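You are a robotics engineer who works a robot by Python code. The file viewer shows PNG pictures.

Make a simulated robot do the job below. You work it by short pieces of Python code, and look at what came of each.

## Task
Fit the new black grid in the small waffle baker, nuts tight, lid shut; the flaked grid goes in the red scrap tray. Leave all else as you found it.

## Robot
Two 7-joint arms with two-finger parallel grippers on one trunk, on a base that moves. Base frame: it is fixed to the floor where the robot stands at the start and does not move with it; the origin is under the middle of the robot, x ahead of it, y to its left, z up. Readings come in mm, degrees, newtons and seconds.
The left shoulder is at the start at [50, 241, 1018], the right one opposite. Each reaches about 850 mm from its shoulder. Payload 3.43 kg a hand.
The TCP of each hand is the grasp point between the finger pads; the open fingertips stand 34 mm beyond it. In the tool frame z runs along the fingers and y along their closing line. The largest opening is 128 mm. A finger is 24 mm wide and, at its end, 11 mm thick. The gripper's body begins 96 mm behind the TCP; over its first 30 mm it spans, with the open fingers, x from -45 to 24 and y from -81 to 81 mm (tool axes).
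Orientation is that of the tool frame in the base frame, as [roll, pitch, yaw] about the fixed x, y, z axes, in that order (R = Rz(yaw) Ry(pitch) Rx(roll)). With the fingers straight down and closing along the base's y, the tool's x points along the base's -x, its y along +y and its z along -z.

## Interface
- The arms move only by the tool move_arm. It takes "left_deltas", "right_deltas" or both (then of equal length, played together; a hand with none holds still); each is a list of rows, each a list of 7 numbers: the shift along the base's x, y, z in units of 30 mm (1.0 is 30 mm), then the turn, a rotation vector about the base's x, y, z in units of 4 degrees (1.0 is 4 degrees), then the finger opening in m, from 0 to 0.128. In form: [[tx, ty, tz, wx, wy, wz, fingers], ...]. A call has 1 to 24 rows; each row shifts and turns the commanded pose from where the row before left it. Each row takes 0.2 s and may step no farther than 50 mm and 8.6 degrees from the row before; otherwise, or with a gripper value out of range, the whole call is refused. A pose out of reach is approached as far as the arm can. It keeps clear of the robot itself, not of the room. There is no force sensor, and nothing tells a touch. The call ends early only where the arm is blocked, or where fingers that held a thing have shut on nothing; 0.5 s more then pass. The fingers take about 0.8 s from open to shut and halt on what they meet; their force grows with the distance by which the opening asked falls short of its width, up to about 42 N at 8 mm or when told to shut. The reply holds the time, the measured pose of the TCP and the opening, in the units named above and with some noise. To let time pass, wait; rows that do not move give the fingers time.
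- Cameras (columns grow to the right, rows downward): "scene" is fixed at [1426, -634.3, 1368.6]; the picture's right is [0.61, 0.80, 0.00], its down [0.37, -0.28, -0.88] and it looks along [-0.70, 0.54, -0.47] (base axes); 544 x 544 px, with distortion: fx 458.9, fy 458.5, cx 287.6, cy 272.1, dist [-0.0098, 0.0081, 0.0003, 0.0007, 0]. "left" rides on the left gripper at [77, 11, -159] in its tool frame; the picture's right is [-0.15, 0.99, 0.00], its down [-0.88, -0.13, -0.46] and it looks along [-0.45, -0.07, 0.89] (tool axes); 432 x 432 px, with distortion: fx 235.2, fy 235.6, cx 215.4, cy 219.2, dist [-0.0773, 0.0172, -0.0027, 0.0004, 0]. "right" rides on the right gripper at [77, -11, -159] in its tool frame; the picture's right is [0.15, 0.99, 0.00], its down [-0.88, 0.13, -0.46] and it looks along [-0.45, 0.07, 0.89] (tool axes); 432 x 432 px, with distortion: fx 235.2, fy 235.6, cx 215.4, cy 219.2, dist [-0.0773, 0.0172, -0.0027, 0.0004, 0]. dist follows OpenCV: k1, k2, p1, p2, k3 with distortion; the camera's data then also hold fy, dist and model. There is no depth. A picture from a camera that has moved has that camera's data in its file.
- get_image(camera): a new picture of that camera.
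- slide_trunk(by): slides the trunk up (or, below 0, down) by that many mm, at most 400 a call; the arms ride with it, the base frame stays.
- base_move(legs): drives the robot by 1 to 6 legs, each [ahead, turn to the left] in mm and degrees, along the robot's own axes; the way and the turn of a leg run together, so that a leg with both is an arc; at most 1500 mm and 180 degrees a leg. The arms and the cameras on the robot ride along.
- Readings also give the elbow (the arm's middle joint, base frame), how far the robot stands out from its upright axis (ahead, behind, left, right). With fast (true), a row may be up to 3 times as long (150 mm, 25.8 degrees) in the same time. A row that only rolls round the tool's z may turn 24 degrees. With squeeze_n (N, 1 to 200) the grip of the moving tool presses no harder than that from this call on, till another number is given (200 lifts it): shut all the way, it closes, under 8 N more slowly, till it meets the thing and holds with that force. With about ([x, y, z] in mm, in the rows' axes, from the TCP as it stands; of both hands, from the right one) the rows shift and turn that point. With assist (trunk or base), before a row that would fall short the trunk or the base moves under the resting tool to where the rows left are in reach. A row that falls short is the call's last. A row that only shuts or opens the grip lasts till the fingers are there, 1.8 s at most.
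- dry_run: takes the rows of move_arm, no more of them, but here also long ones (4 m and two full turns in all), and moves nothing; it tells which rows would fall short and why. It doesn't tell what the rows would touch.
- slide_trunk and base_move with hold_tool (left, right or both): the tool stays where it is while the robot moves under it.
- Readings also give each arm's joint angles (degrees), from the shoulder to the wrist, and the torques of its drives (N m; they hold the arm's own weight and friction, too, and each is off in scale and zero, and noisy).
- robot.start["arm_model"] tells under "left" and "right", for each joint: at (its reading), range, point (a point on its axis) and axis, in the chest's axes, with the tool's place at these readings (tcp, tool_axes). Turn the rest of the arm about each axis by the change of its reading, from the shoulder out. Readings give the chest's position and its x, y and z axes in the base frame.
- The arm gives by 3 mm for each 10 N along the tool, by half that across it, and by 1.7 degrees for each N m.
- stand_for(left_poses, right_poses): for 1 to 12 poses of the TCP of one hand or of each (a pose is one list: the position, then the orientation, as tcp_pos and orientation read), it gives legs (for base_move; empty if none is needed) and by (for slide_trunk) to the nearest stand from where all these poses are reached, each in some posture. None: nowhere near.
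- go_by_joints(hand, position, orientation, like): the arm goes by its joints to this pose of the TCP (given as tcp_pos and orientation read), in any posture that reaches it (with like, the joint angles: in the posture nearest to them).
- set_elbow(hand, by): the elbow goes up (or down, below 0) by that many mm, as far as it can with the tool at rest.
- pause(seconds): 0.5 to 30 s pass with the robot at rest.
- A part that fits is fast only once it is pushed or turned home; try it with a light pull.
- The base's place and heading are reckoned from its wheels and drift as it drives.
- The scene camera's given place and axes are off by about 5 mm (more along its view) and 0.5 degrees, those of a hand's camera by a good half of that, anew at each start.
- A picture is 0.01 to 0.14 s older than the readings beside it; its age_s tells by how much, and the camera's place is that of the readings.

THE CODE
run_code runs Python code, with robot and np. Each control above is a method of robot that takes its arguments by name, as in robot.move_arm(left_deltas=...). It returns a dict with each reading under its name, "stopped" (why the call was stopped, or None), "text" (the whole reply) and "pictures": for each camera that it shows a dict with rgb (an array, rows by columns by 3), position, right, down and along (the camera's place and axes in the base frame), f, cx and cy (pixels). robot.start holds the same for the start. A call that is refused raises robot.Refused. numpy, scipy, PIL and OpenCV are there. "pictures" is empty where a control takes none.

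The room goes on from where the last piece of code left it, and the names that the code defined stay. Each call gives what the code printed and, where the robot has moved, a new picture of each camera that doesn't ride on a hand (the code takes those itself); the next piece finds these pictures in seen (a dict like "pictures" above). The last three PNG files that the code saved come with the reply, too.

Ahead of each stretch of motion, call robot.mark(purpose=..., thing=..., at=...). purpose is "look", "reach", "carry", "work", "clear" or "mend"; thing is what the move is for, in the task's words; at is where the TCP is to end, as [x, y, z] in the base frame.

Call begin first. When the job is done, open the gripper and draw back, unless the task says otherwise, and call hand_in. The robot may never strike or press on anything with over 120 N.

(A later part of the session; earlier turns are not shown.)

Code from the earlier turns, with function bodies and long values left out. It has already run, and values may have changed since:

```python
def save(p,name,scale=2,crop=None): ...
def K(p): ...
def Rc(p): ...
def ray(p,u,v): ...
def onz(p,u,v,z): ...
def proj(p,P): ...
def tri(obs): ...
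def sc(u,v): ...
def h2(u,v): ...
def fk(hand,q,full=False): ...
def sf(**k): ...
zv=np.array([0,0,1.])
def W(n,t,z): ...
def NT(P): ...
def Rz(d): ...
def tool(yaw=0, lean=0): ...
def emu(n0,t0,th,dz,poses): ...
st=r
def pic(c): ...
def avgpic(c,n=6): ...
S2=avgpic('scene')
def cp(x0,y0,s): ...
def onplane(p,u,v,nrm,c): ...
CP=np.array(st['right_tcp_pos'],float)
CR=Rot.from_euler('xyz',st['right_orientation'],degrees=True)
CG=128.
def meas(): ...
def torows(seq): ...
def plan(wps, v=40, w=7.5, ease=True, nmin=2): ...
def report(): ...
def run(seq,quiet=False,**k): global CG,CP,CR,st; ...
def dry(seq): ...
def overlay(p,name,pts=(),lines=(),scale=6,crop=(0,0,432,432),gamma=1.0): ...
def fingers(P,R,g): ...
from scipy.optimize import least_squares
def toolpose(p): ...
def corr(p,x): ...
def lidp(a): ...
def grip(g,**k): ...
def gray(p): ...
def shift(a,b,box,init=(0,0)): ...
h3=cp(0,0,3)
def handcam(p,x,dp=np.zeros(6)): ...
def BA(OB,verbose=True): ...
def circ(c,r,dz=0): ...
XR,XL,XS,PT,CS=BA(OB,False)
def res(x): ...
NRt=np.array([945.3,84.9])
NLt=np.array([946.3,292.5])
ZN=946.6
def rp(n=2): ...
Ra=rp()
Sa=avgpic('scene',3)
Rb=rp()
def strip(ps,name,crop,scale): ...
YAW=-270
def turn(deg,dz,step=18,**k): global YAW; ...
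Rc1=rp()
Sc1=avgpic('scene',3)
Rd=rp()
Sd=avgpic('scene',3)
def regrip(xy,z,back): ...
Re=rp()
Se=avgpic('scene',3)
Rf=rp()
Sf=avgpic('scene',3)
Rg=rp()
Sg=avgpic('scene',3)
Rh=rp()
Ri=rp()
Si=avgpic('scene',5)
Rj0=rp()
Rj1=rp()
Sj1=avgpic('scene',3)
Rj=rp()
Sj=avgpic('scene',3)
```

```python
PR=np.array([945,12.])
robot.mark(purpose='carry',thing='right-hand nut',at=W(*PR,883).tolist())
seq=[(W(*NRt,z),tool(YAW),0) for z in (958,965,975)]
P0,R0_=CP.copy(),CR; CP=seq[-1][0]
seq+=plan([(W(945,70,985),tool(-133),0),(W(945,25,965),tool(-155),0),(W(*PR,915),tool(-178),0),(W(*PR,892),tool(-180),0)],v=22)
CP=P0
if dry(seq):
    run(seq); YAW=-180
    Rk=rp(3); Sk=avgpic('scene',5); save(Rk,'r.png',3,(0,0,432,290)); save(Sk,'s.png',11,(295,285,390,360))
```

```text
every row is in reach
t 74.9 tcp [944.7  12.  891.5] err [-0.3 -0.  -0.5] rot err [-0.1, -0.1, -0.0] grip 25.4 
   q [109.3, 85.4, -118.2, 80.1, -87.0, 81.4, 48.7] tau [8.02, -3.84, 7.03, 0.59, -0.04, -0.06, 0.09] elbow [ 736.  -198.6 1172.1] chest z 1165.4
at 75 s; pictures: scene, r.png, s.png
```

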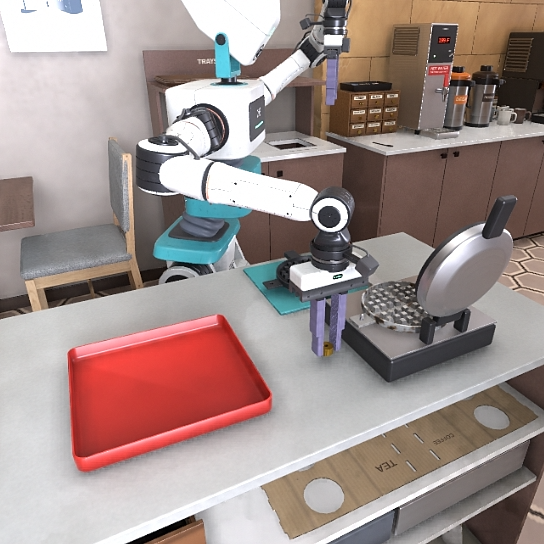

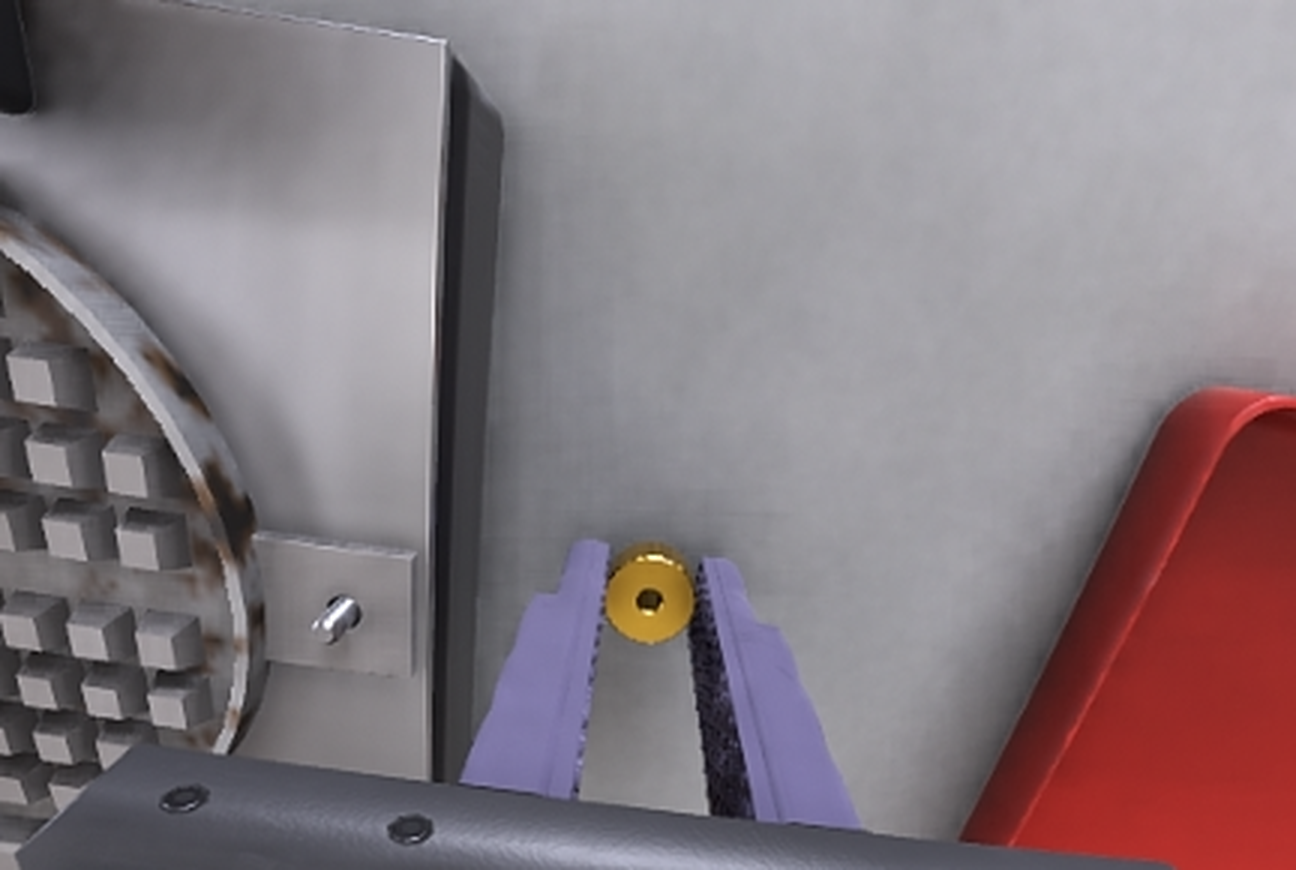

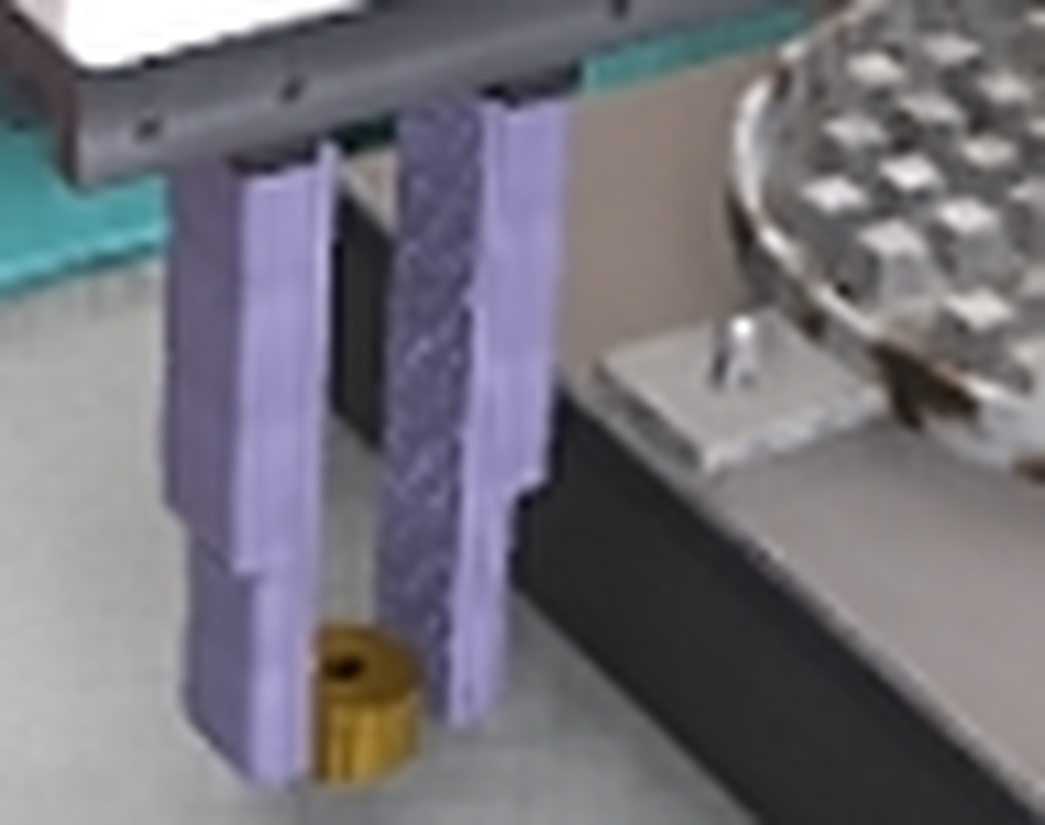

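```python
run([(W(*PR,z),tool(-180),0) for z in (887,883.5,881.5)])
Rl=rp(3); Sl=avgpic('scene',4); print(shift(Sk,Sl,(292,250,365,298),(0,4)))
print(proj(corr(Sk,XS),[W(*PR,892+110),W(*PR,881.5+110)]))
strip([Rk,Rl],'r.png',(80,165,150,235),10); strip([Sk,Sl],'s.png',(305,320,355,370),12)
```

```text
t 75.6 tcp [944.2  12.5 883.6] err [-0.8  0.5  2.1] rot err [-0.0, -0.1, 0.0] grip 25.4 
   q [108.1, 85.1, -118.6, 79.7, -86.6, 79.8, 48.4] tau [6.01, -4.37, 5.57, 0.49, 0.05, -0.39, 0.1] elbow [ 733.1 -197.  1171.3] chest z 1165.3  
[-0.33, 4.4, 0.99]
[[328.6 279.5]
 [328.4 285. ]]
at 76 s; pictures: scene, r.png, s.png
```

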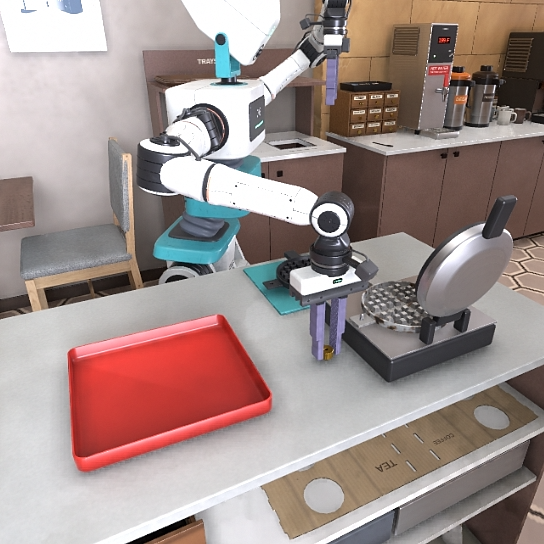

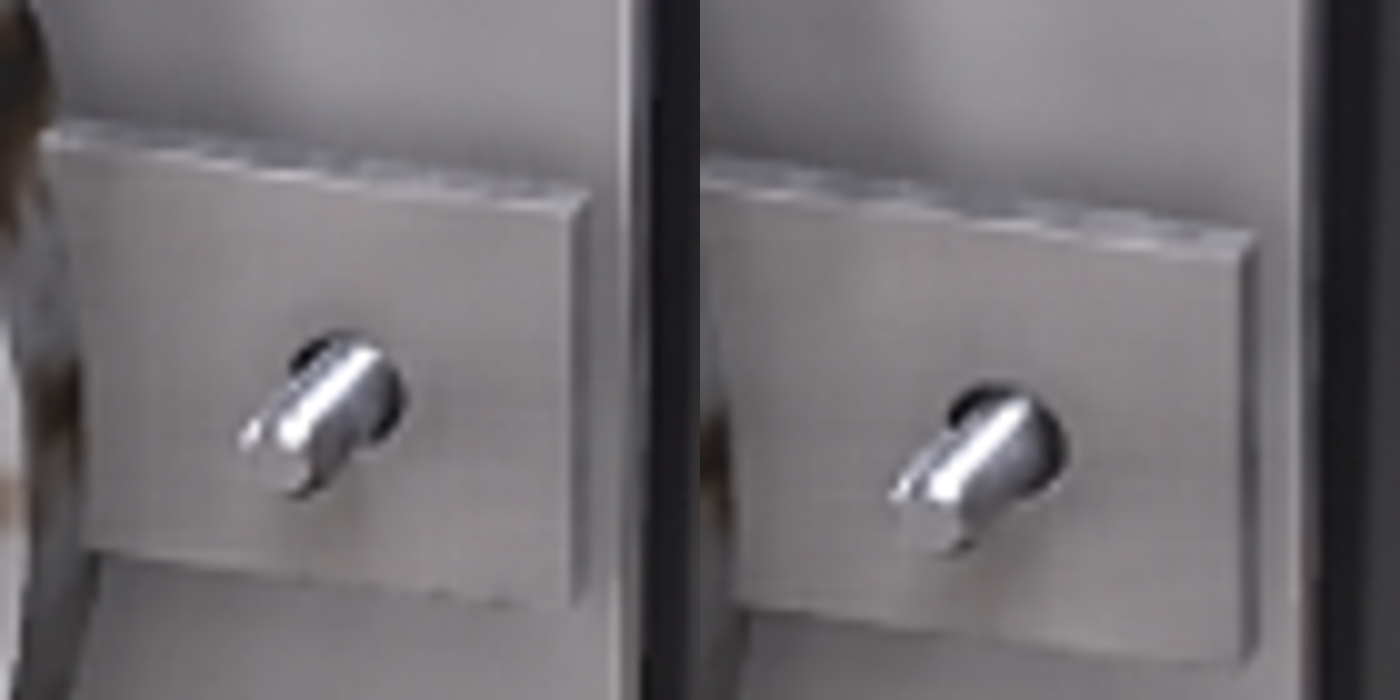

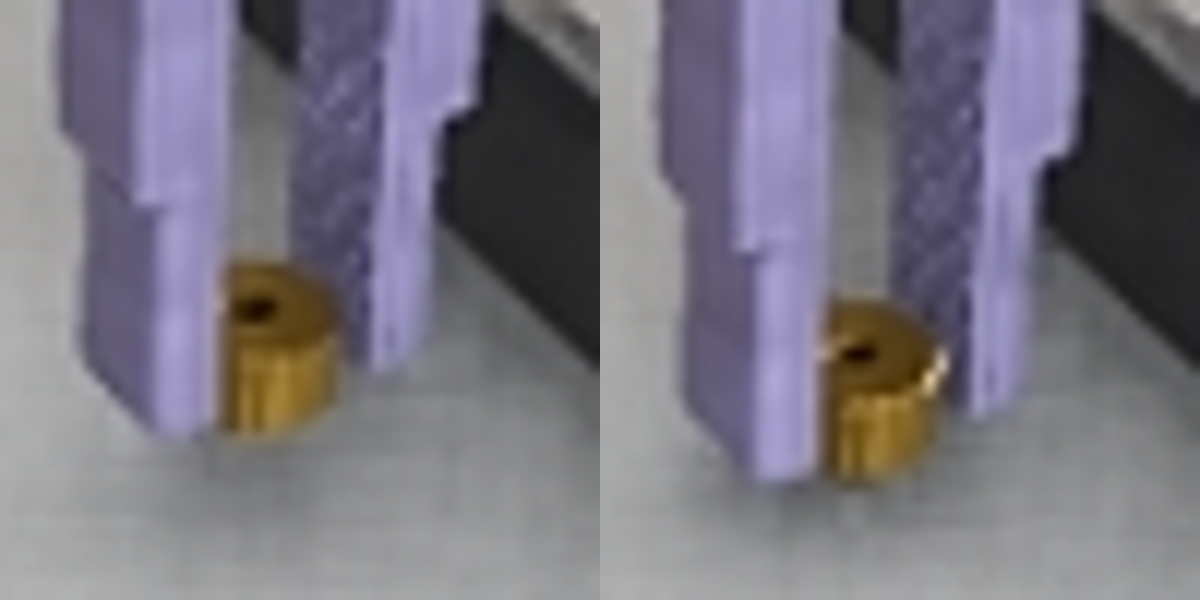

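```python
def chain(*parts):
    global CP,CR,CG
    keep=(CP.copy(),CR,CG); out=[]
    for p in parts:
        s=p() if callable(p) else p; out+=s; CP,CR,CG=np.array(s[-1][0]),s[-1][1],s[-1][2]
    CP,CR,CG=keep; return out
robot.mark(purpose='clear',thing='right-hand nut',at=W(*PR,930).tolist())
run([(W(*PR,883.3),tool(-180),42)]*2)
Rm=rp()
seq=plan([(W(*PR,925),tool(-184),42),(W(943,35,985),tool(-205),42),(W(940,180,1000),tool(-250),42),(W(*NLt,975),tool(-288),42)],w=8)
print(len(seq))
if dry(seq+[(W(*NLt,ZN),tool(-288),42)]):
    robot.mark(purpose='reach',thing='left-hand nut',at=W(*NLt,ZN).tolist())
    run(seq); YAW=-288
    Rn=rp(3); Sn=avgpic('scene',4); save(Rn,'r.png',3,(0,0,432,290)); save(Sn,'s.png',11,(295,295,390,370))
    NL3=W(*NLt,920.8); overlay(Rn,'r2.png',lines=[circ(NL3,13.5),circ(NL3,3.5)],scale=14,crop=(180,150,260,220))
```

```text
t 76.3 tcp [944.2  12.6 883.5] err [-0.8  0.6  0.2] rot err [-0.0, -0.1, 0.0] grip 42.3 
   q [108.1, 85.2, -118.5, 79.8, -86.7, 79.9, 48.5] tau [7.52, -3.4, 6.57, 0.7, -0.07, -0.12, 0.17] elbow [ 734.9 -197.2 1170.3] chest z 1165.2  
16
every row is in reach
t 80.1 tcp [945.8 291.9 973.8] err [-0.5 -0.6 -1.2] rot err [-0.06, 0.13, -0.2] grip 42.3 
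   q [100.4, 32.5, -114.3, 29.0, -69.4, 89.0, 157.3] tau [15.81, -1.42, 3.36, -1.29, 0.05, -0.01, 0.1] elbow [ 737.6   74.  1209.3] chest z 1168.5
at 80 s; pictures: scene, r.png, s.png, r2.png
```

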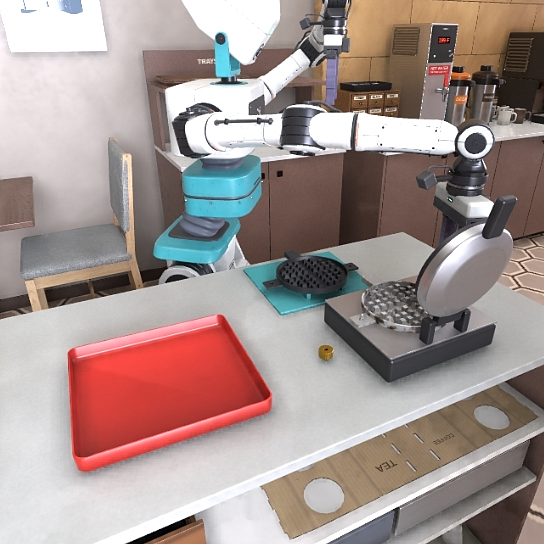

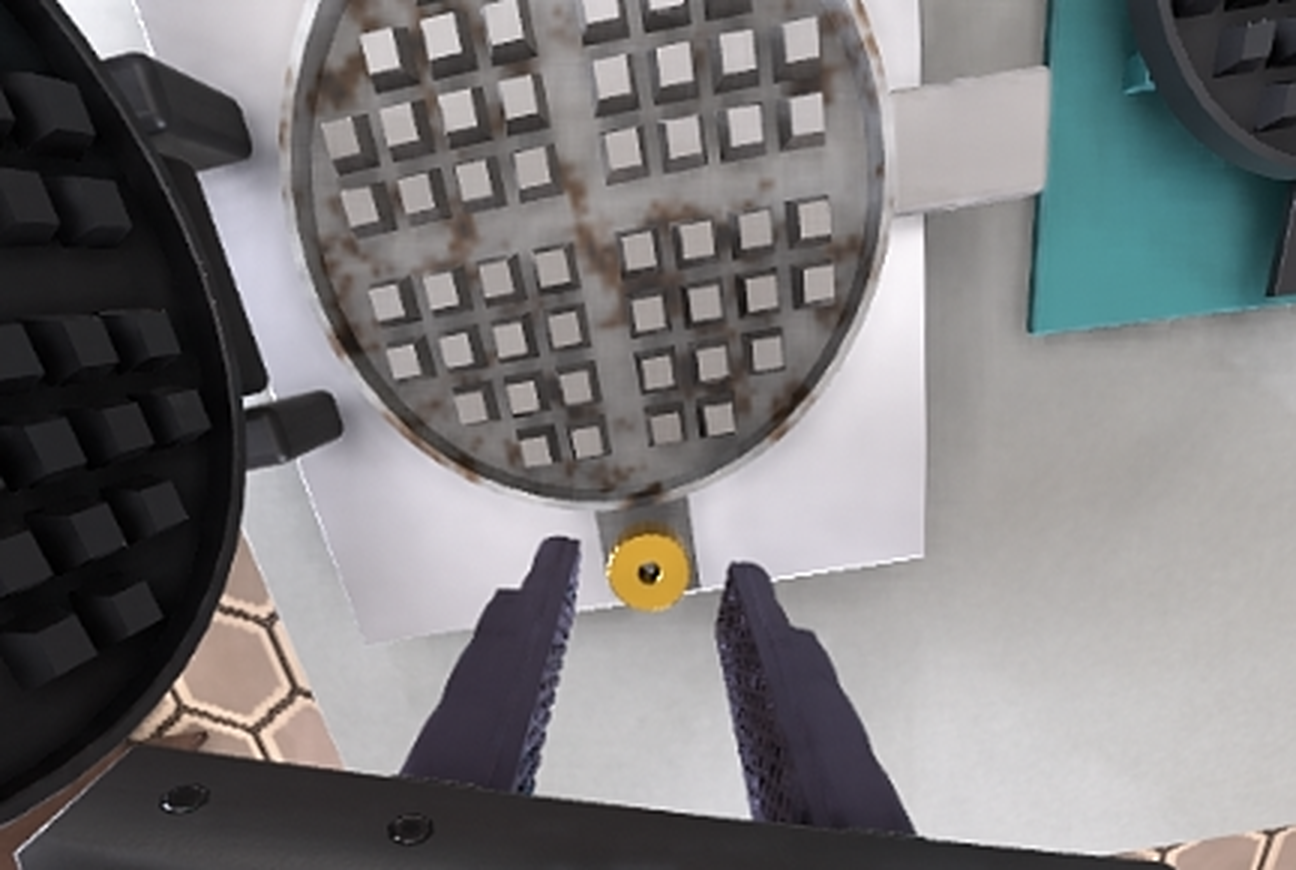

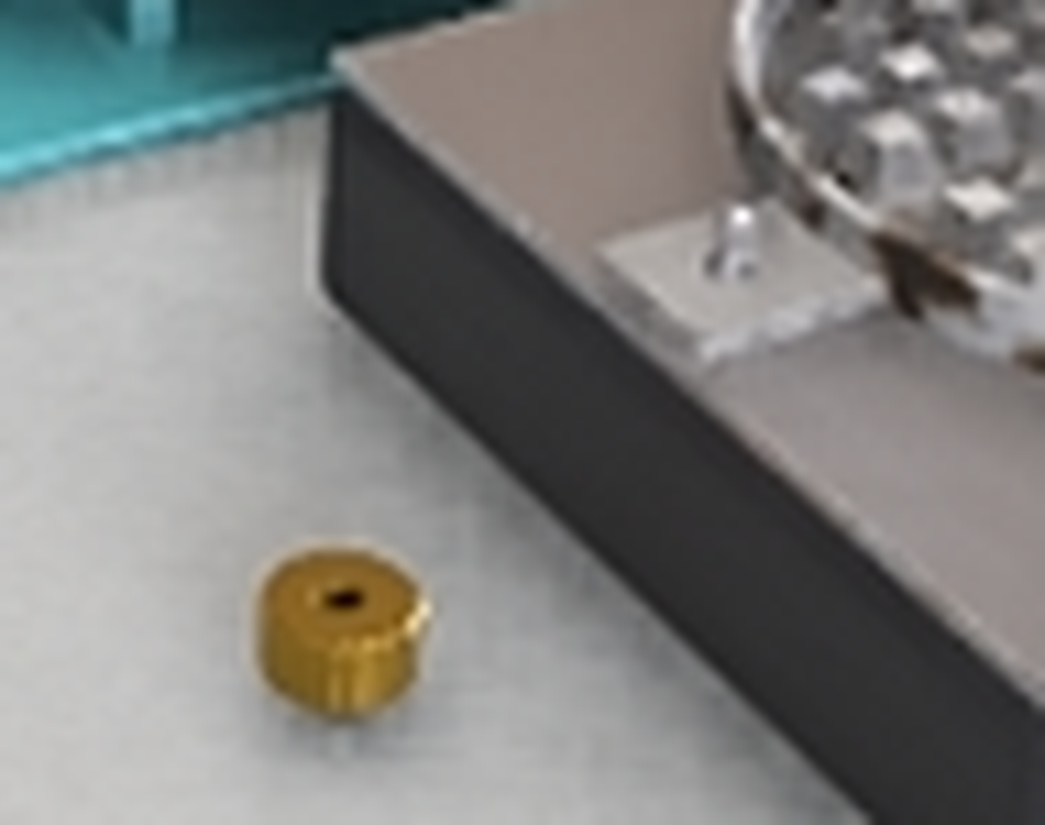

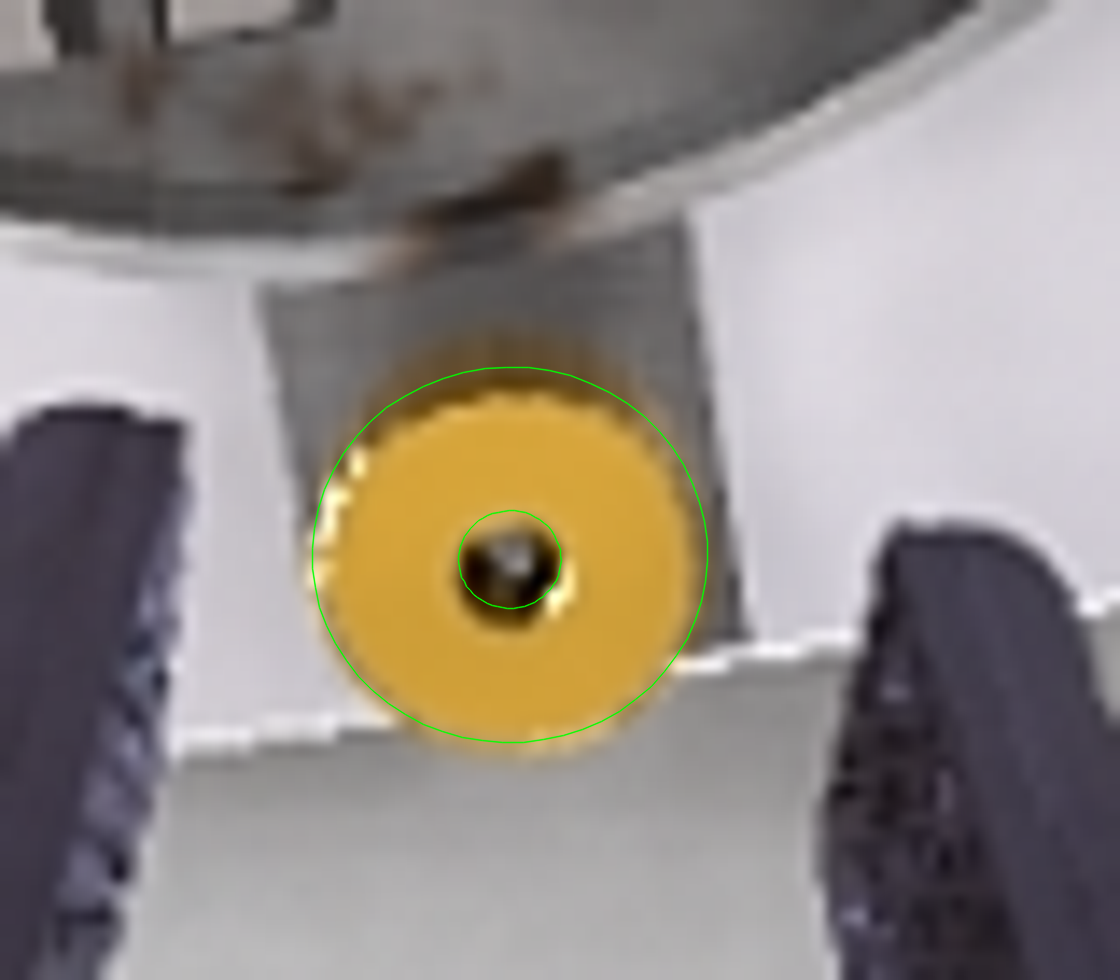

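```python
from scipy.ndimage import map_coordinates, gaussian_filter1d
def sample(img,p,P):
    uv=proj(p,P.reshape(-1,3)); return map_coordinates(img,[uv[:,1],uv[:,0]],order=1,mode='nearest').reshape(P.shape[:-1])
def fitnut(p,c,r0=13.4):
    a=p['rgb'].astype(float); img=(a[...,0]-a[...,2]); c=np.array(c,float)
    for it in range(4):
        v=c-p['position']; a0=np.arctan2(v[1],v[0]); an=a0+np.radians(np.linspace(-88,88,60)); rr=np.linspace(r0-4,r0+4,65)
        D=np.c_[np.cos(an),np.sin(an),0*an]; pr=sample(img,p,c+D[:,None]*rr[None,:,None])
        g=-gaussian_filter1d(pr,3,axis=1,order=1); g=np.clip(g-.3*g.max(1,keepdims=True),0,None); re=(g*rr).sum(1)/(g.sum(1)+1e-9); E=c[:2]+D[:,:2]*re[:,None]
        s=least_squares(lambda x:np.linalg.norm(E-x[:2],axis=1)-x[2],np.r_[c[:2],r0],loss='soft_l1',f_scale=.2); c[:2]=s.x[:2]
    return c,s.x[2]
def nutrep(name,p,xy,z):
    c,r=fitnut(p,W(*xy,z)); P,R=toolpose(p); print(name,'nut',np.round(NT(c),2).tolist(),'r %.2f'%r,'in tool',np.round(R.inv().apply(c-P),2).tolist()); return c
for n,p,z in (('R8',CS['R8'],920.7),('R9',CS['R9'],920.7),('Ra',Ra,920.7),('Rb',Rb,920.7),('Rc1',Rc1,921.1),('Rd',Rd,922),('Re',Re,924.7),('Rf',Rf,926),('Rh',Rh,926),('Ri',Ri,926),('Rj0',Rj0,926),('Rj',Rj,930.7)): nutrep(n,p,NRt,z)
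nutrep('Rl',Rl,PR,859.6);PRm=nutrep('Rm',Rm,PR,859.6); c=nutrep('Rn',Rn,NLt,920.7)
```

```text
R8 nut [945.36, 85.3, 920.7] r 12.90 in tool [-2.6, 0.37, 129.3]
R9 nut [945.35, 85.44, 920.7] r 12.87 in tool [1.04, 1.38, 54.9]
Ra nut [945.93, 84.24, 920.7] r 12.85 in tool [-0.34, -0.75, 25.9]
Rb nut [945.94, 84.33, 920.7] r 12.78 in tool [-0.26, -0.34, 26.0]
Rc1 nut [945.26, 85.78, 921.1] r 12.89 in tool [0.18, -0.48, 26.0]
Rd nut [945.23, 84.37, 922.0] r 12.75 in tool [-0.09, -0.32, 26.2]
Re nut [945.45, 84.66, 924.7] r 12.71 in tool [0.47, -0.58, 24.6]
Rf nut [944.9, 83.7, 926.0] r 12.55 in tool [1.35, -0.44, 24.0]
Rh nut [944.35, 82.34, 926.0] r 13.07 in tool [1.14, -0.14, 24.1]
Ri nut [944.5, 84.27, 926.0] r 12.74 in tool [0.27, -0.04, 23.8]
Rj0 nut [944.46, 84.41, 926.0] r 12.57 in tool [0.16, -0.45, 23.9]
Rj nut [944.69, 86.27, 930.7] r 12.62 in tool [0.21, -0.54, 24.0]
Rl nut [944.51, 12.99, 859.6] r 12.70 in tool [0.29, -0.53, 24.0]
Rm nut [944.45, 12.93, 859.6] r 12.69 in tool [0.25, -0.37, 23.9]
Rn nut [946.44, 293.53, 920.7] r 12.95 in tool [-1.85, -0.23, 53.1]
at 80 s; pictures: none, as the robot has not moved
```

```python
NLt=np.array([946.2,293.3]); NRt=np.array([945.4,85.0])
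run(plan([(W(*NLt,ZN),tool(-293),38)],v=15)); YAW=-293
Ro=rp(); nutrep('Ro',Ro,NLt,920.7)
grip(0); Rp=rp(); nutrep('Rp',Rp,NLt,920.7)
if 24<st['right_grip_width']<28:
    robot.mark(purpose='work',thing='left-hand nut',at=W(*NLt,ZN+8).tolist())
    turn(324,1.6,step=20); Rq=rp(); nutrep('Rq',Rq,NLt,922)
    strip([Ro,Rp,Rq],'r.png',(185,160,250,240),7); print(shift(S2,pic('scene'),(318,296,340,335)))
```

```text
t 81.4 tcp [945.5 292.6 946.2] err [-0.7 -0.7 -0.4] rot err [-0.07, 0.35, -0.0] grip 39.3 
   q [97.6, 32.3, -114.1, 28.9, -69.2, 86.4, 162.3] tau [16.54, -0.36, 2.69, -1.17, -0.14, -0.18, 0.17] elbow [ 735.2   77.7 1195. ] chest z 1168.5  
Ro nut [946.68, 291.57, 920.7] r 12.82 in tool [0.39, -1.58, 25.49]
t 82.1 tcp [945.5 293.  946.9] err [-0.7 -0.3  0.3] rot err [-0.05, 0.13, -0.1] grip 25.7 
   q [97.6, 32.3, -114.2, 29.0, -69.3, 86.2, 162.3] tau [16.01, -1.14, 3.43, -0.4, 0.43, 0.14, 0.1] elbow [ 737.2   78.7 1194.4] chest z 1168.5  
Rp nut [945.74, 292.9, 920.7] r 12.82 in tool [-0.1, -0.33, 26.2]
t 86.1 tcp [945.8 293.3 947.5] err [-0.4  0.  -0.7] rot err [0.12, 0.19, 0.3] grip 25.7 
   q [95.5, 33.3, -104.7, 29.4, -77.5, 88.3, -161.2] tau [16.98, -1.61, 3.69, 0.78, 0.76, 0.16, 0.09] elbow [ 736.4   73.9 1190.5] chest z 1168.1  
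Rq nut [945.66, 292.74, 922.0] r 12.92 in tool [0.38, -0.53, 25.5]
[-0.07, 0.14, 1.0]
at 86 s; pictures: scene, r.png
```

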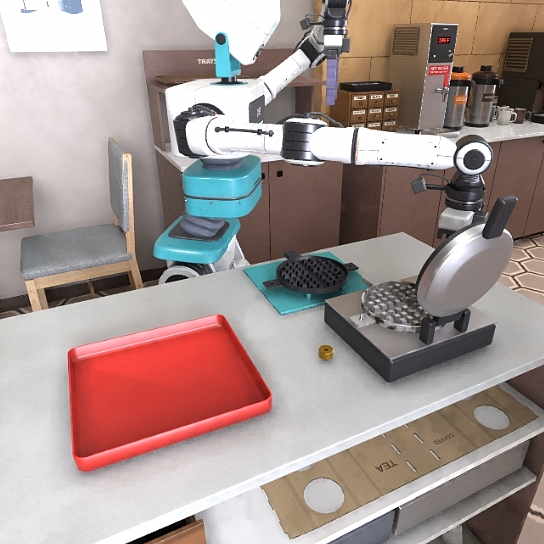

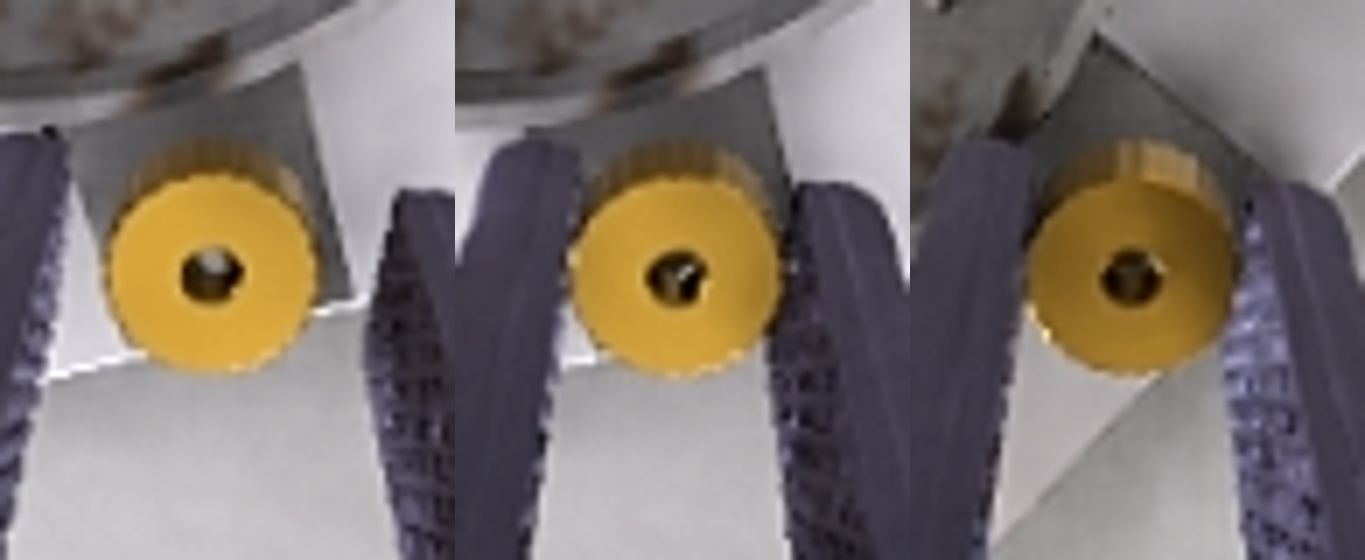

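```python
free=False
for i,z in enumerate((947.6,948.5,949.4)):
    regrip(NLt,z,-324)
    if not 24<st['right_grip_width']<28: break
    turn(324,2.0 if i<2 else 4.3,step=22); Rq=rp(); nutrep('Rq',Rq,NLt,920.7+1.35*(i+2))
else:
    free=meas()[0][2]-CP[2]>-1.2
    if not free:
        regrip(NLt,950.2,-260); turn(180,4.5,step=22); Rq=rp(); nutrep('Rq',Rq,NLt,930.7)
print(free,YAW); save(Rq,'r.png',5,(130,130,300,260))
```

```text
open 37.6
t 91.4 tcp [945.8 291.5 948.9] err [-0.4 -1.8  1.3] rot err [0.05, -0.13, 0.2] grip 25.3 
   q [98.0, 33.1, -114.3, 30.5, -69.5, 85.8, 162.7] tau [16.08, -1.2, 3.09, -0.65, 0.06, -0.07, 0.22] elbow [ 739.4   73.3 1197. ] chest z 1168.6  
t 95.0 tcp [946.9 292.8 949.3] err [ 0.7 -0.5 -0.3] rot err [0.0, 0.0, 0.1] grip 25.3 
   q [94.2, 33.8, -99.3, 30.1, -82.3, 89.5, -160.3] tau [16.83, -1.49, 4.27, 0.72, 0.5, 0.09, 0.08] elbow [ 739.9   72.7 1183.9] chest z 1168.6  
Rq nut [947.03, 292.42, 923.4] r 12.75 in tool [0.12, -0.42, 25.9]
open 38.4
t 100.1 tcp [946.7 292.3 948.7] err [ 0.5 -1.   0.2] rot err [0.11, -0.26, -0.3] grip 25.5 
   q [97.8, 33.6, -112.3, 31.3, -71.4, 86.1, 163.8] tau [15.96, -1.77, 3.42, -0.69, 0.24, 0.05, 0.17] elbow [ 739.1   70.7 1196.5] chest z 1168.3  
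t 103.7 tcp [945.4 291.6 949.8] err [-0.8 -1.7 -0.7] rot err [0.09, 0.05, 0.1] grip 25.2 
   q [94.9, 33.5, -102.1, 29.6, -79.7, 89.0, -160.8] tau [17.25, -0.7, 3.75, -0.43, -0.17, -0.3, 0.1] elbow [ 740.    75.6 1185.7] chest z 1168.4  
Rq nut [945.55, 291.22, 924.75] r 12.77 in tool [0.1, -0.47, 25.05]
open 38.5
t 108.6 tcp [946.1 292.6 948.6] err [-0.1 -0.7 -0.8] rot err [-0.08, -0.18, -0.2] grip 25.6 
   q [97.3, 32.9, -111.5, 29.7, -71.9, 86.8, 163.1] tau [15.94, -0.83, 3.22, -0.62, 0.2, 0.17, 0.11] elbow [ 737.8   78.9 1198.1] chest z 1167.8  
t 112.4 tcp [946.5 292.3 949.2] err [ 0.3 -1.  -4.5] rot err [-0.1, 0.17, 0.3] grip 25.6 
   q [94.5, 33.4, -100.2, 29.3, -81.5, 89.7, -161.1] tau [21.52, 0.23, 5.07, -0.84, -0.19, -0.69, 0.09] elbow [ 739.2   72.5 1186. ] chest z 1166.6  
Rq nut [945.8, 291.11, 926.1] r 12.74 in tool [1.12, -0.61, 23.1]
open 37.7
t 116.7 tcp [945.7 292.9 949. ] err [-0.5 -0.4 -1.2] rot err [0.07, -0.08, -0.0] grip 25.9 
   q [96.9, 33.4, -109.3, 30.2, -73.7, 87.2, 99.3] tau [15.67, -0.21, 2.98, -0.15, 0.08, 0.35, 0.15] elbow [ 736.7   75.2 1194.6] chest z 1168.6  
t 119.2 tcp [945.4 292.9 953.8] err [-0.8 -0.4 -0.9] rot err [0.22, 0.06, 0.1] grip 25.9 
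   q [95.2, 33.7, -101.2, 29.9, -80.5, 89.5, -80.6] tau [16.89, -0.88, 3.24, 0.1, -0.06, -0.03, 0.16] elbow [ 740.6   71.6 1191.4] chest z 1168.6  
Rq nut [944.4, 293.06, 930.7] r 12.81 in tool [0.72, -0.64, 23.1]
False -49
at 119 s; pictures: scene, r.png
```

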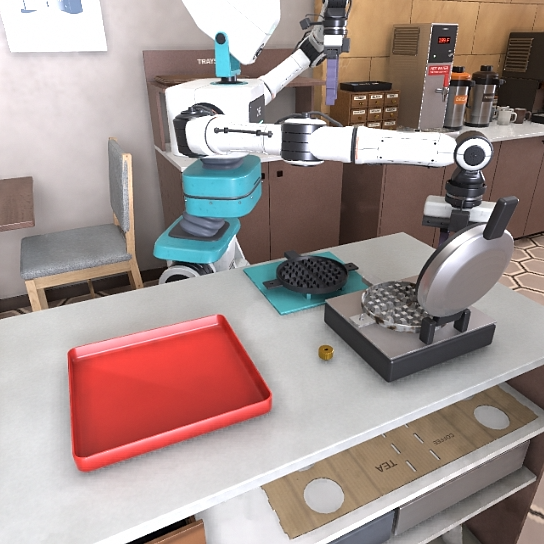

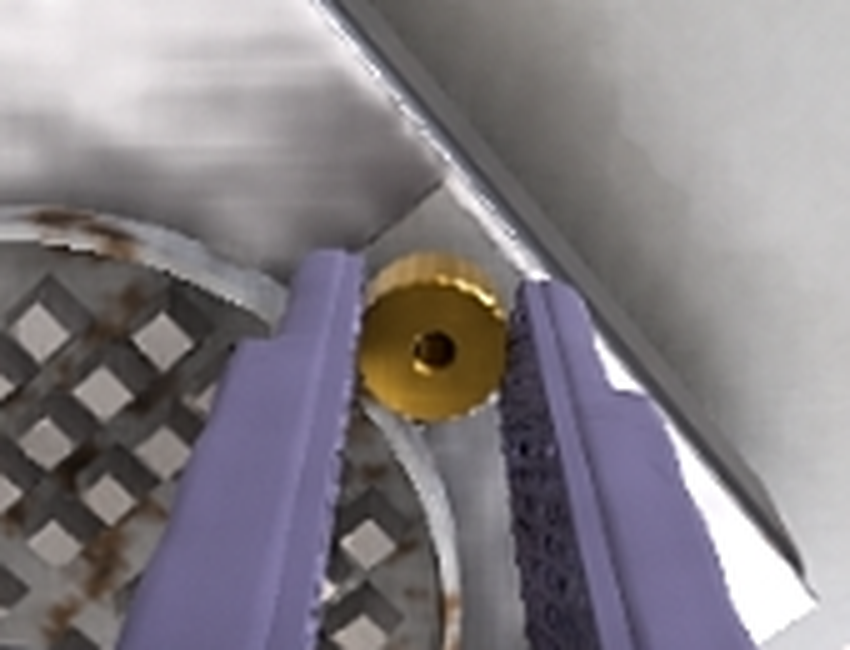

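```python
PL=np.array([862,362.])
robot.mark(purpose='carry',thing='left-hand nut',at=W(*PL,883).tolist())
seq=chain([(W(946,293,z),tool(YAW),0) for z in (958,965,975)],lambda:plan([(W(932,305,985),tool(-62),0),(W(880,350,968),tool(-105),0),(W(*PL,915),tool(-140),0),(W(*PL,888),tool(-145),0)],v=25),[(W(*PL,z),tool(-145),0) for z in (884,881.3)])
print(len(seq))
if dry(seq):
    run(seq); YAW=-145
    Rr=rp(3); nutrep('Rr',Rr,PL,859.6); save(Rr,'r.png',3,(0,0,432,290)); Lr=avgpic('left',3); save(Lr,'l.png',6,(0,200,110,320))
```

```text
20
every row is in reach
t 123.4 tcp [860.3 360.9 882.5] err [-1.7 -1.1  1.2] rot err [-0.25, -0.17, 0.2] grip 25.9 
   q [91.5, 28.8, -108.0, 42.8, -76.4, 79.6, 32.1] tau [14.71, -0.47, 3.67, 0.51, 0.32, -0.38, 0.17] elbow [ 727.7   94.6 1170.8] chest z 1168.2  
Rr nut [860.72, 361.73, 859.6] r 12.73 in tool [0.85, -0.56, 22.9]
at 123 s; pictures: scene, r.png, l.png
```

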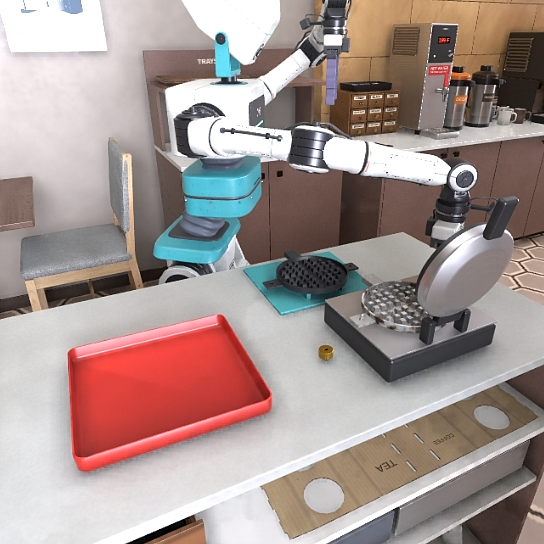

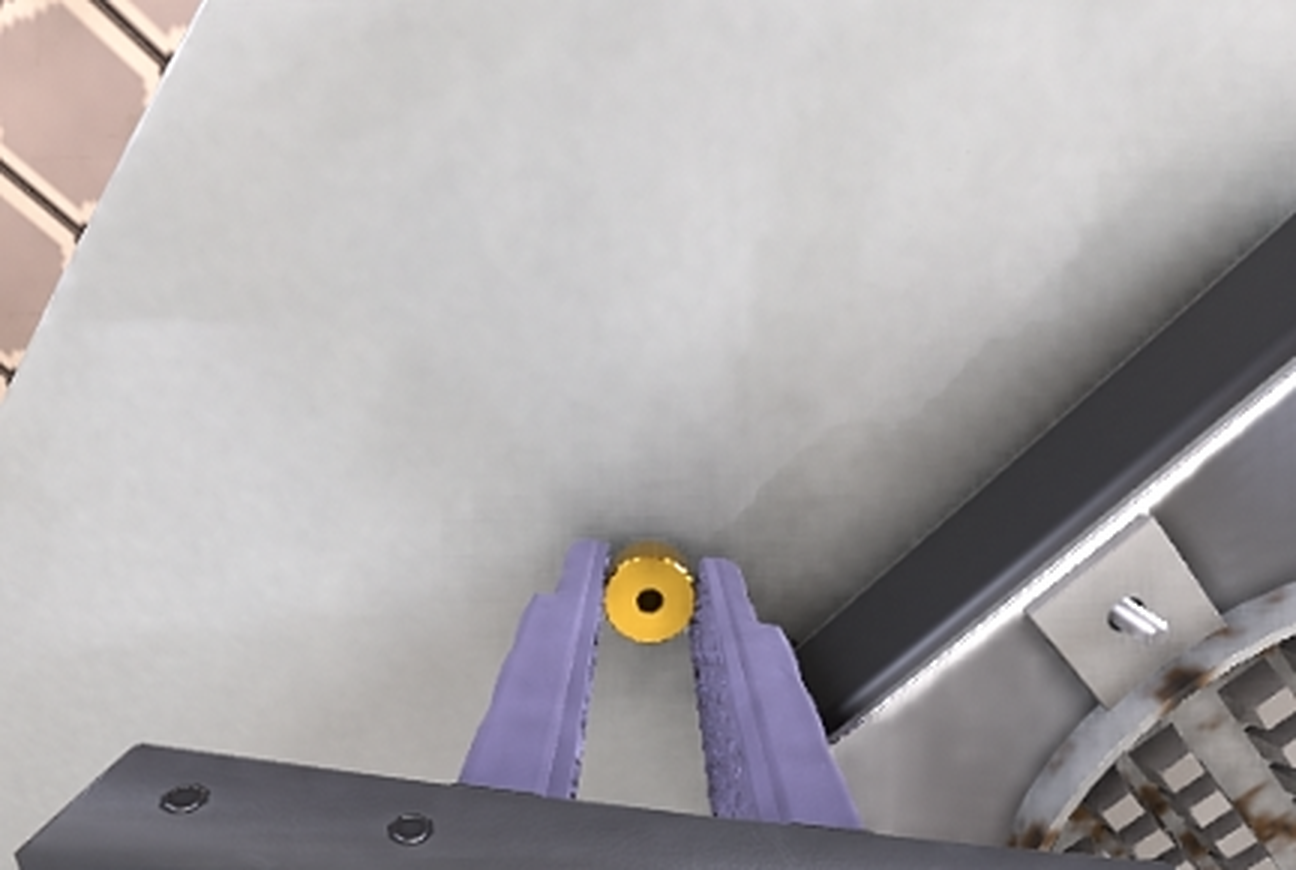

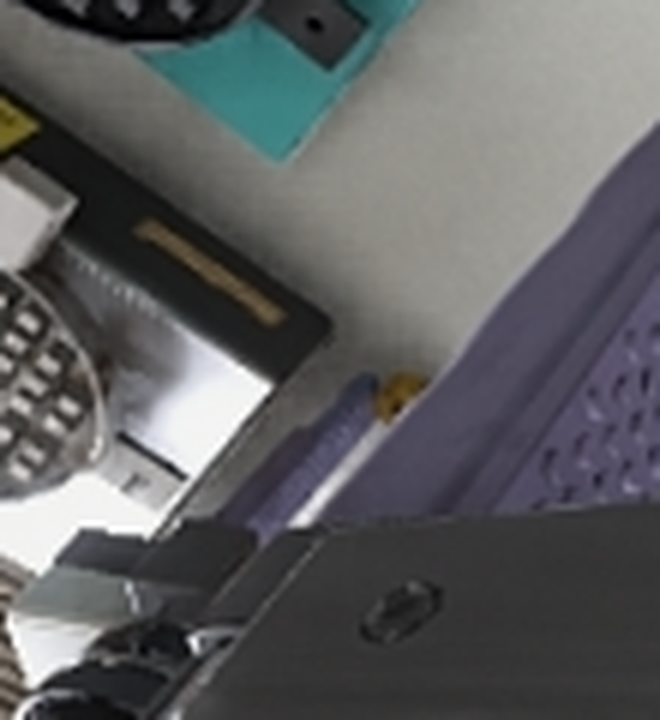

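```python
robot.mark(purpose='clear',thing='left-hand nut',at=W(*PL,930).tolist())
run([(W(*PL,882.6),tool(YAW),42)]*2)
Rs=rp(); PLm=nutrep('Rs',Rs,PL,859.6)
TB=np.array([846,189.5]); og=tool(-180.3)
seq=plan([(W(*PL,925),tool(-147),42),(W(858,335,975),tool(-156),44),(W(848,230,985),tool(-177),48),(W(*TB,962),og,48)],w=8)
if dry(seq):
    robot.mark(purpose='reach',thing='flaked grid',at=W(*TB,931).tolist())
    run(seq); Rt=rp(3); save(Rt,'r.png',3,(0,0,432,290))
```

```text
t 124.2 tcp [861.4 361.6 881.4] err [-0.6 -0.4 -1.2] rot err [-0.25, -0.17, 0.2] grip 41.8 
   q [91.5, 29.0, -108.1, 43.1, -76.5, 79.4, 32.3] tau [16.57, -0.09, 4.3, -0.63, -0.06, -0.12, 0.12] elbow [ 730.    97.  1169.6] chest z 1168.0  
Rs nut [861.89, 362.18, 859.6] r 12.74 in tool [0.77, -0.28, 21.8]
every row is in reach
t 126.2 tcp [844.9 189.4 959.8] err [-1.1 -0.1 -2.2] rot err [-0.1, 0.1, -0.1] grip 46.9 
   q [111.4, 65.2, -113.7, 90.4, -81.3, 86.0, 78.1] tau [10.51, -3.59, 6.61, -0.26, 0.03, -0.03, 0.09] elbow [ 759.4  -99.7 1209.4] chest z 1168.6
at 126 s; pictures: scene, r.png
```

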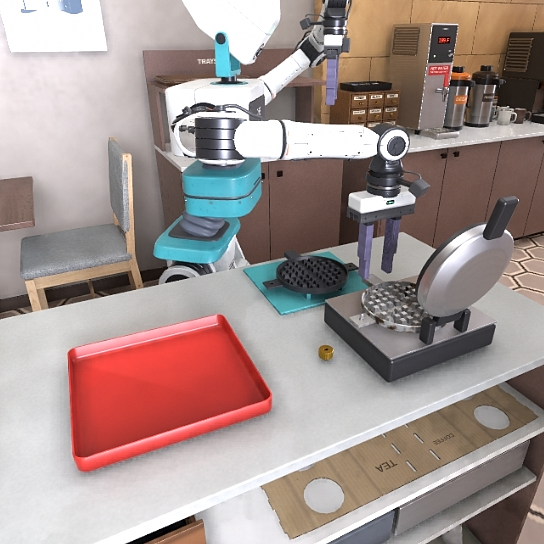

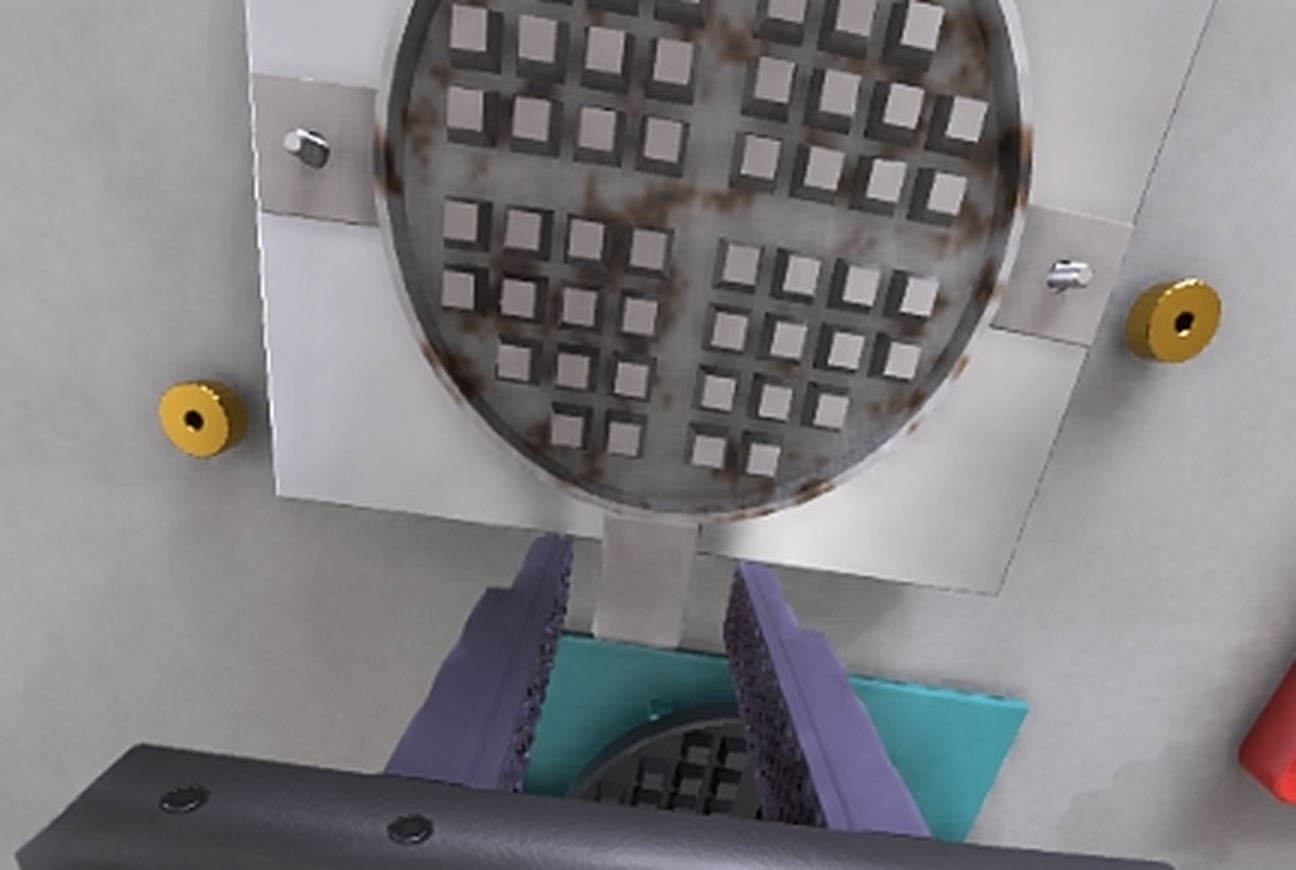

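```python
for n,uv,z in (('tab a',(593,637),908.3),('tab b',(680,648),908.3),('tab c',(605,515),908.3),('tab d',(698,526),908.3),('rim',(655,520),910.5),('holeL',(311,151),900.5),('holeR',(1066,276),900.5),('FL',(276,495),895.5),('FR',(999,595),895.5),('earL1',(252,72),900.5),('earL2',(260,211),900.5),('earR1',(1133,227),900.5),('earR2',(1088,345),900.5)): print(n,NT(onz(Rt,*h3(*uv),z)))
Sc=corr(S2,XS)
for n,(u,v) in dict(a=(168,420),b=(552,335),c=(682,545),d=(188,702)).items(): print(n,NT(onz(Sc,u/2.5,180+v/2.5,864)))
print('tray bottom',NT(onz(Sc,205/2.5,180+730/2.5,839.5)),NT(onz(Sc,675/2.5,180+580/2.5,839.5)))
run(plan([(W(*TB,931.3),og,42)],v=15))
Ru=rp(3); Su=avgpic('scene',4)
grip(0); Rv=rp(4); Sv=avgpic('scene',4)
save(Rv,'r.png',3,(0,0,432,290)); save(Sv,'s.png',10,(320,255,430,345))
```

```text
tab a [818.7 204.8 908.3]
tab b [818.6 175.6 908.3]
tab c [860.1 205.5 908.3]
tab d [860.6 176.7 908.3]
rim [861.3 190.2 910.5]
holeL [945.7 294.2 900.5]
holeR [945.2  84.7 900.5]
FL [849.1 313.2 895.5]
FR [847.8  67.4 895.5]
earL1 [961.6 308.8 900.5]
earL2 [930.1 309.  900.5]
earR1 [960.2  70.3 900.5]
earR2 [929.   71.2 900.5]
a [ 735.2 -407.6  864. ]
b [ 754.9 -120.8  864. ]
c [1021.6 -130.6  864. ]
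d [1008.9 -416.3  864. ]
tray bottom [1008.4 -412.6  839.5] [1023.8 -137.   839.5]
t 127.3 tcp [844.9 188.  932.4] err [-1.1 -1.5  1.1] rot err [-0.3, -0.1, -0.0] grip 42.6 
   q [108.1, 65.0, -114.3, 90.2, -82.5, 82.4, 78.1] tau [9.76, -2.35, 6.15, 0.07, -0.12, -0.35, 0.09] elbow [ 763.7  -95.9 1206. ] chest z 1168.7  
t 128.3 tcp [844.9 188.3 932.3] err [-1.1 -1.2  1. ] rot err [-0.0, -0.1, 0.0] grip 30.0 
   q [108.1, 65.2, -114.3, 90.4, -82.6, 82.2, 78.1] tau [9.88, -2.74, 5.81, 0.24, -0.03, -0.13, 0.13] elbow [ 762.8  -98.5 1204.5] chest z 1168.6
at 128 s; pictures: scene, r.png, s.png
```

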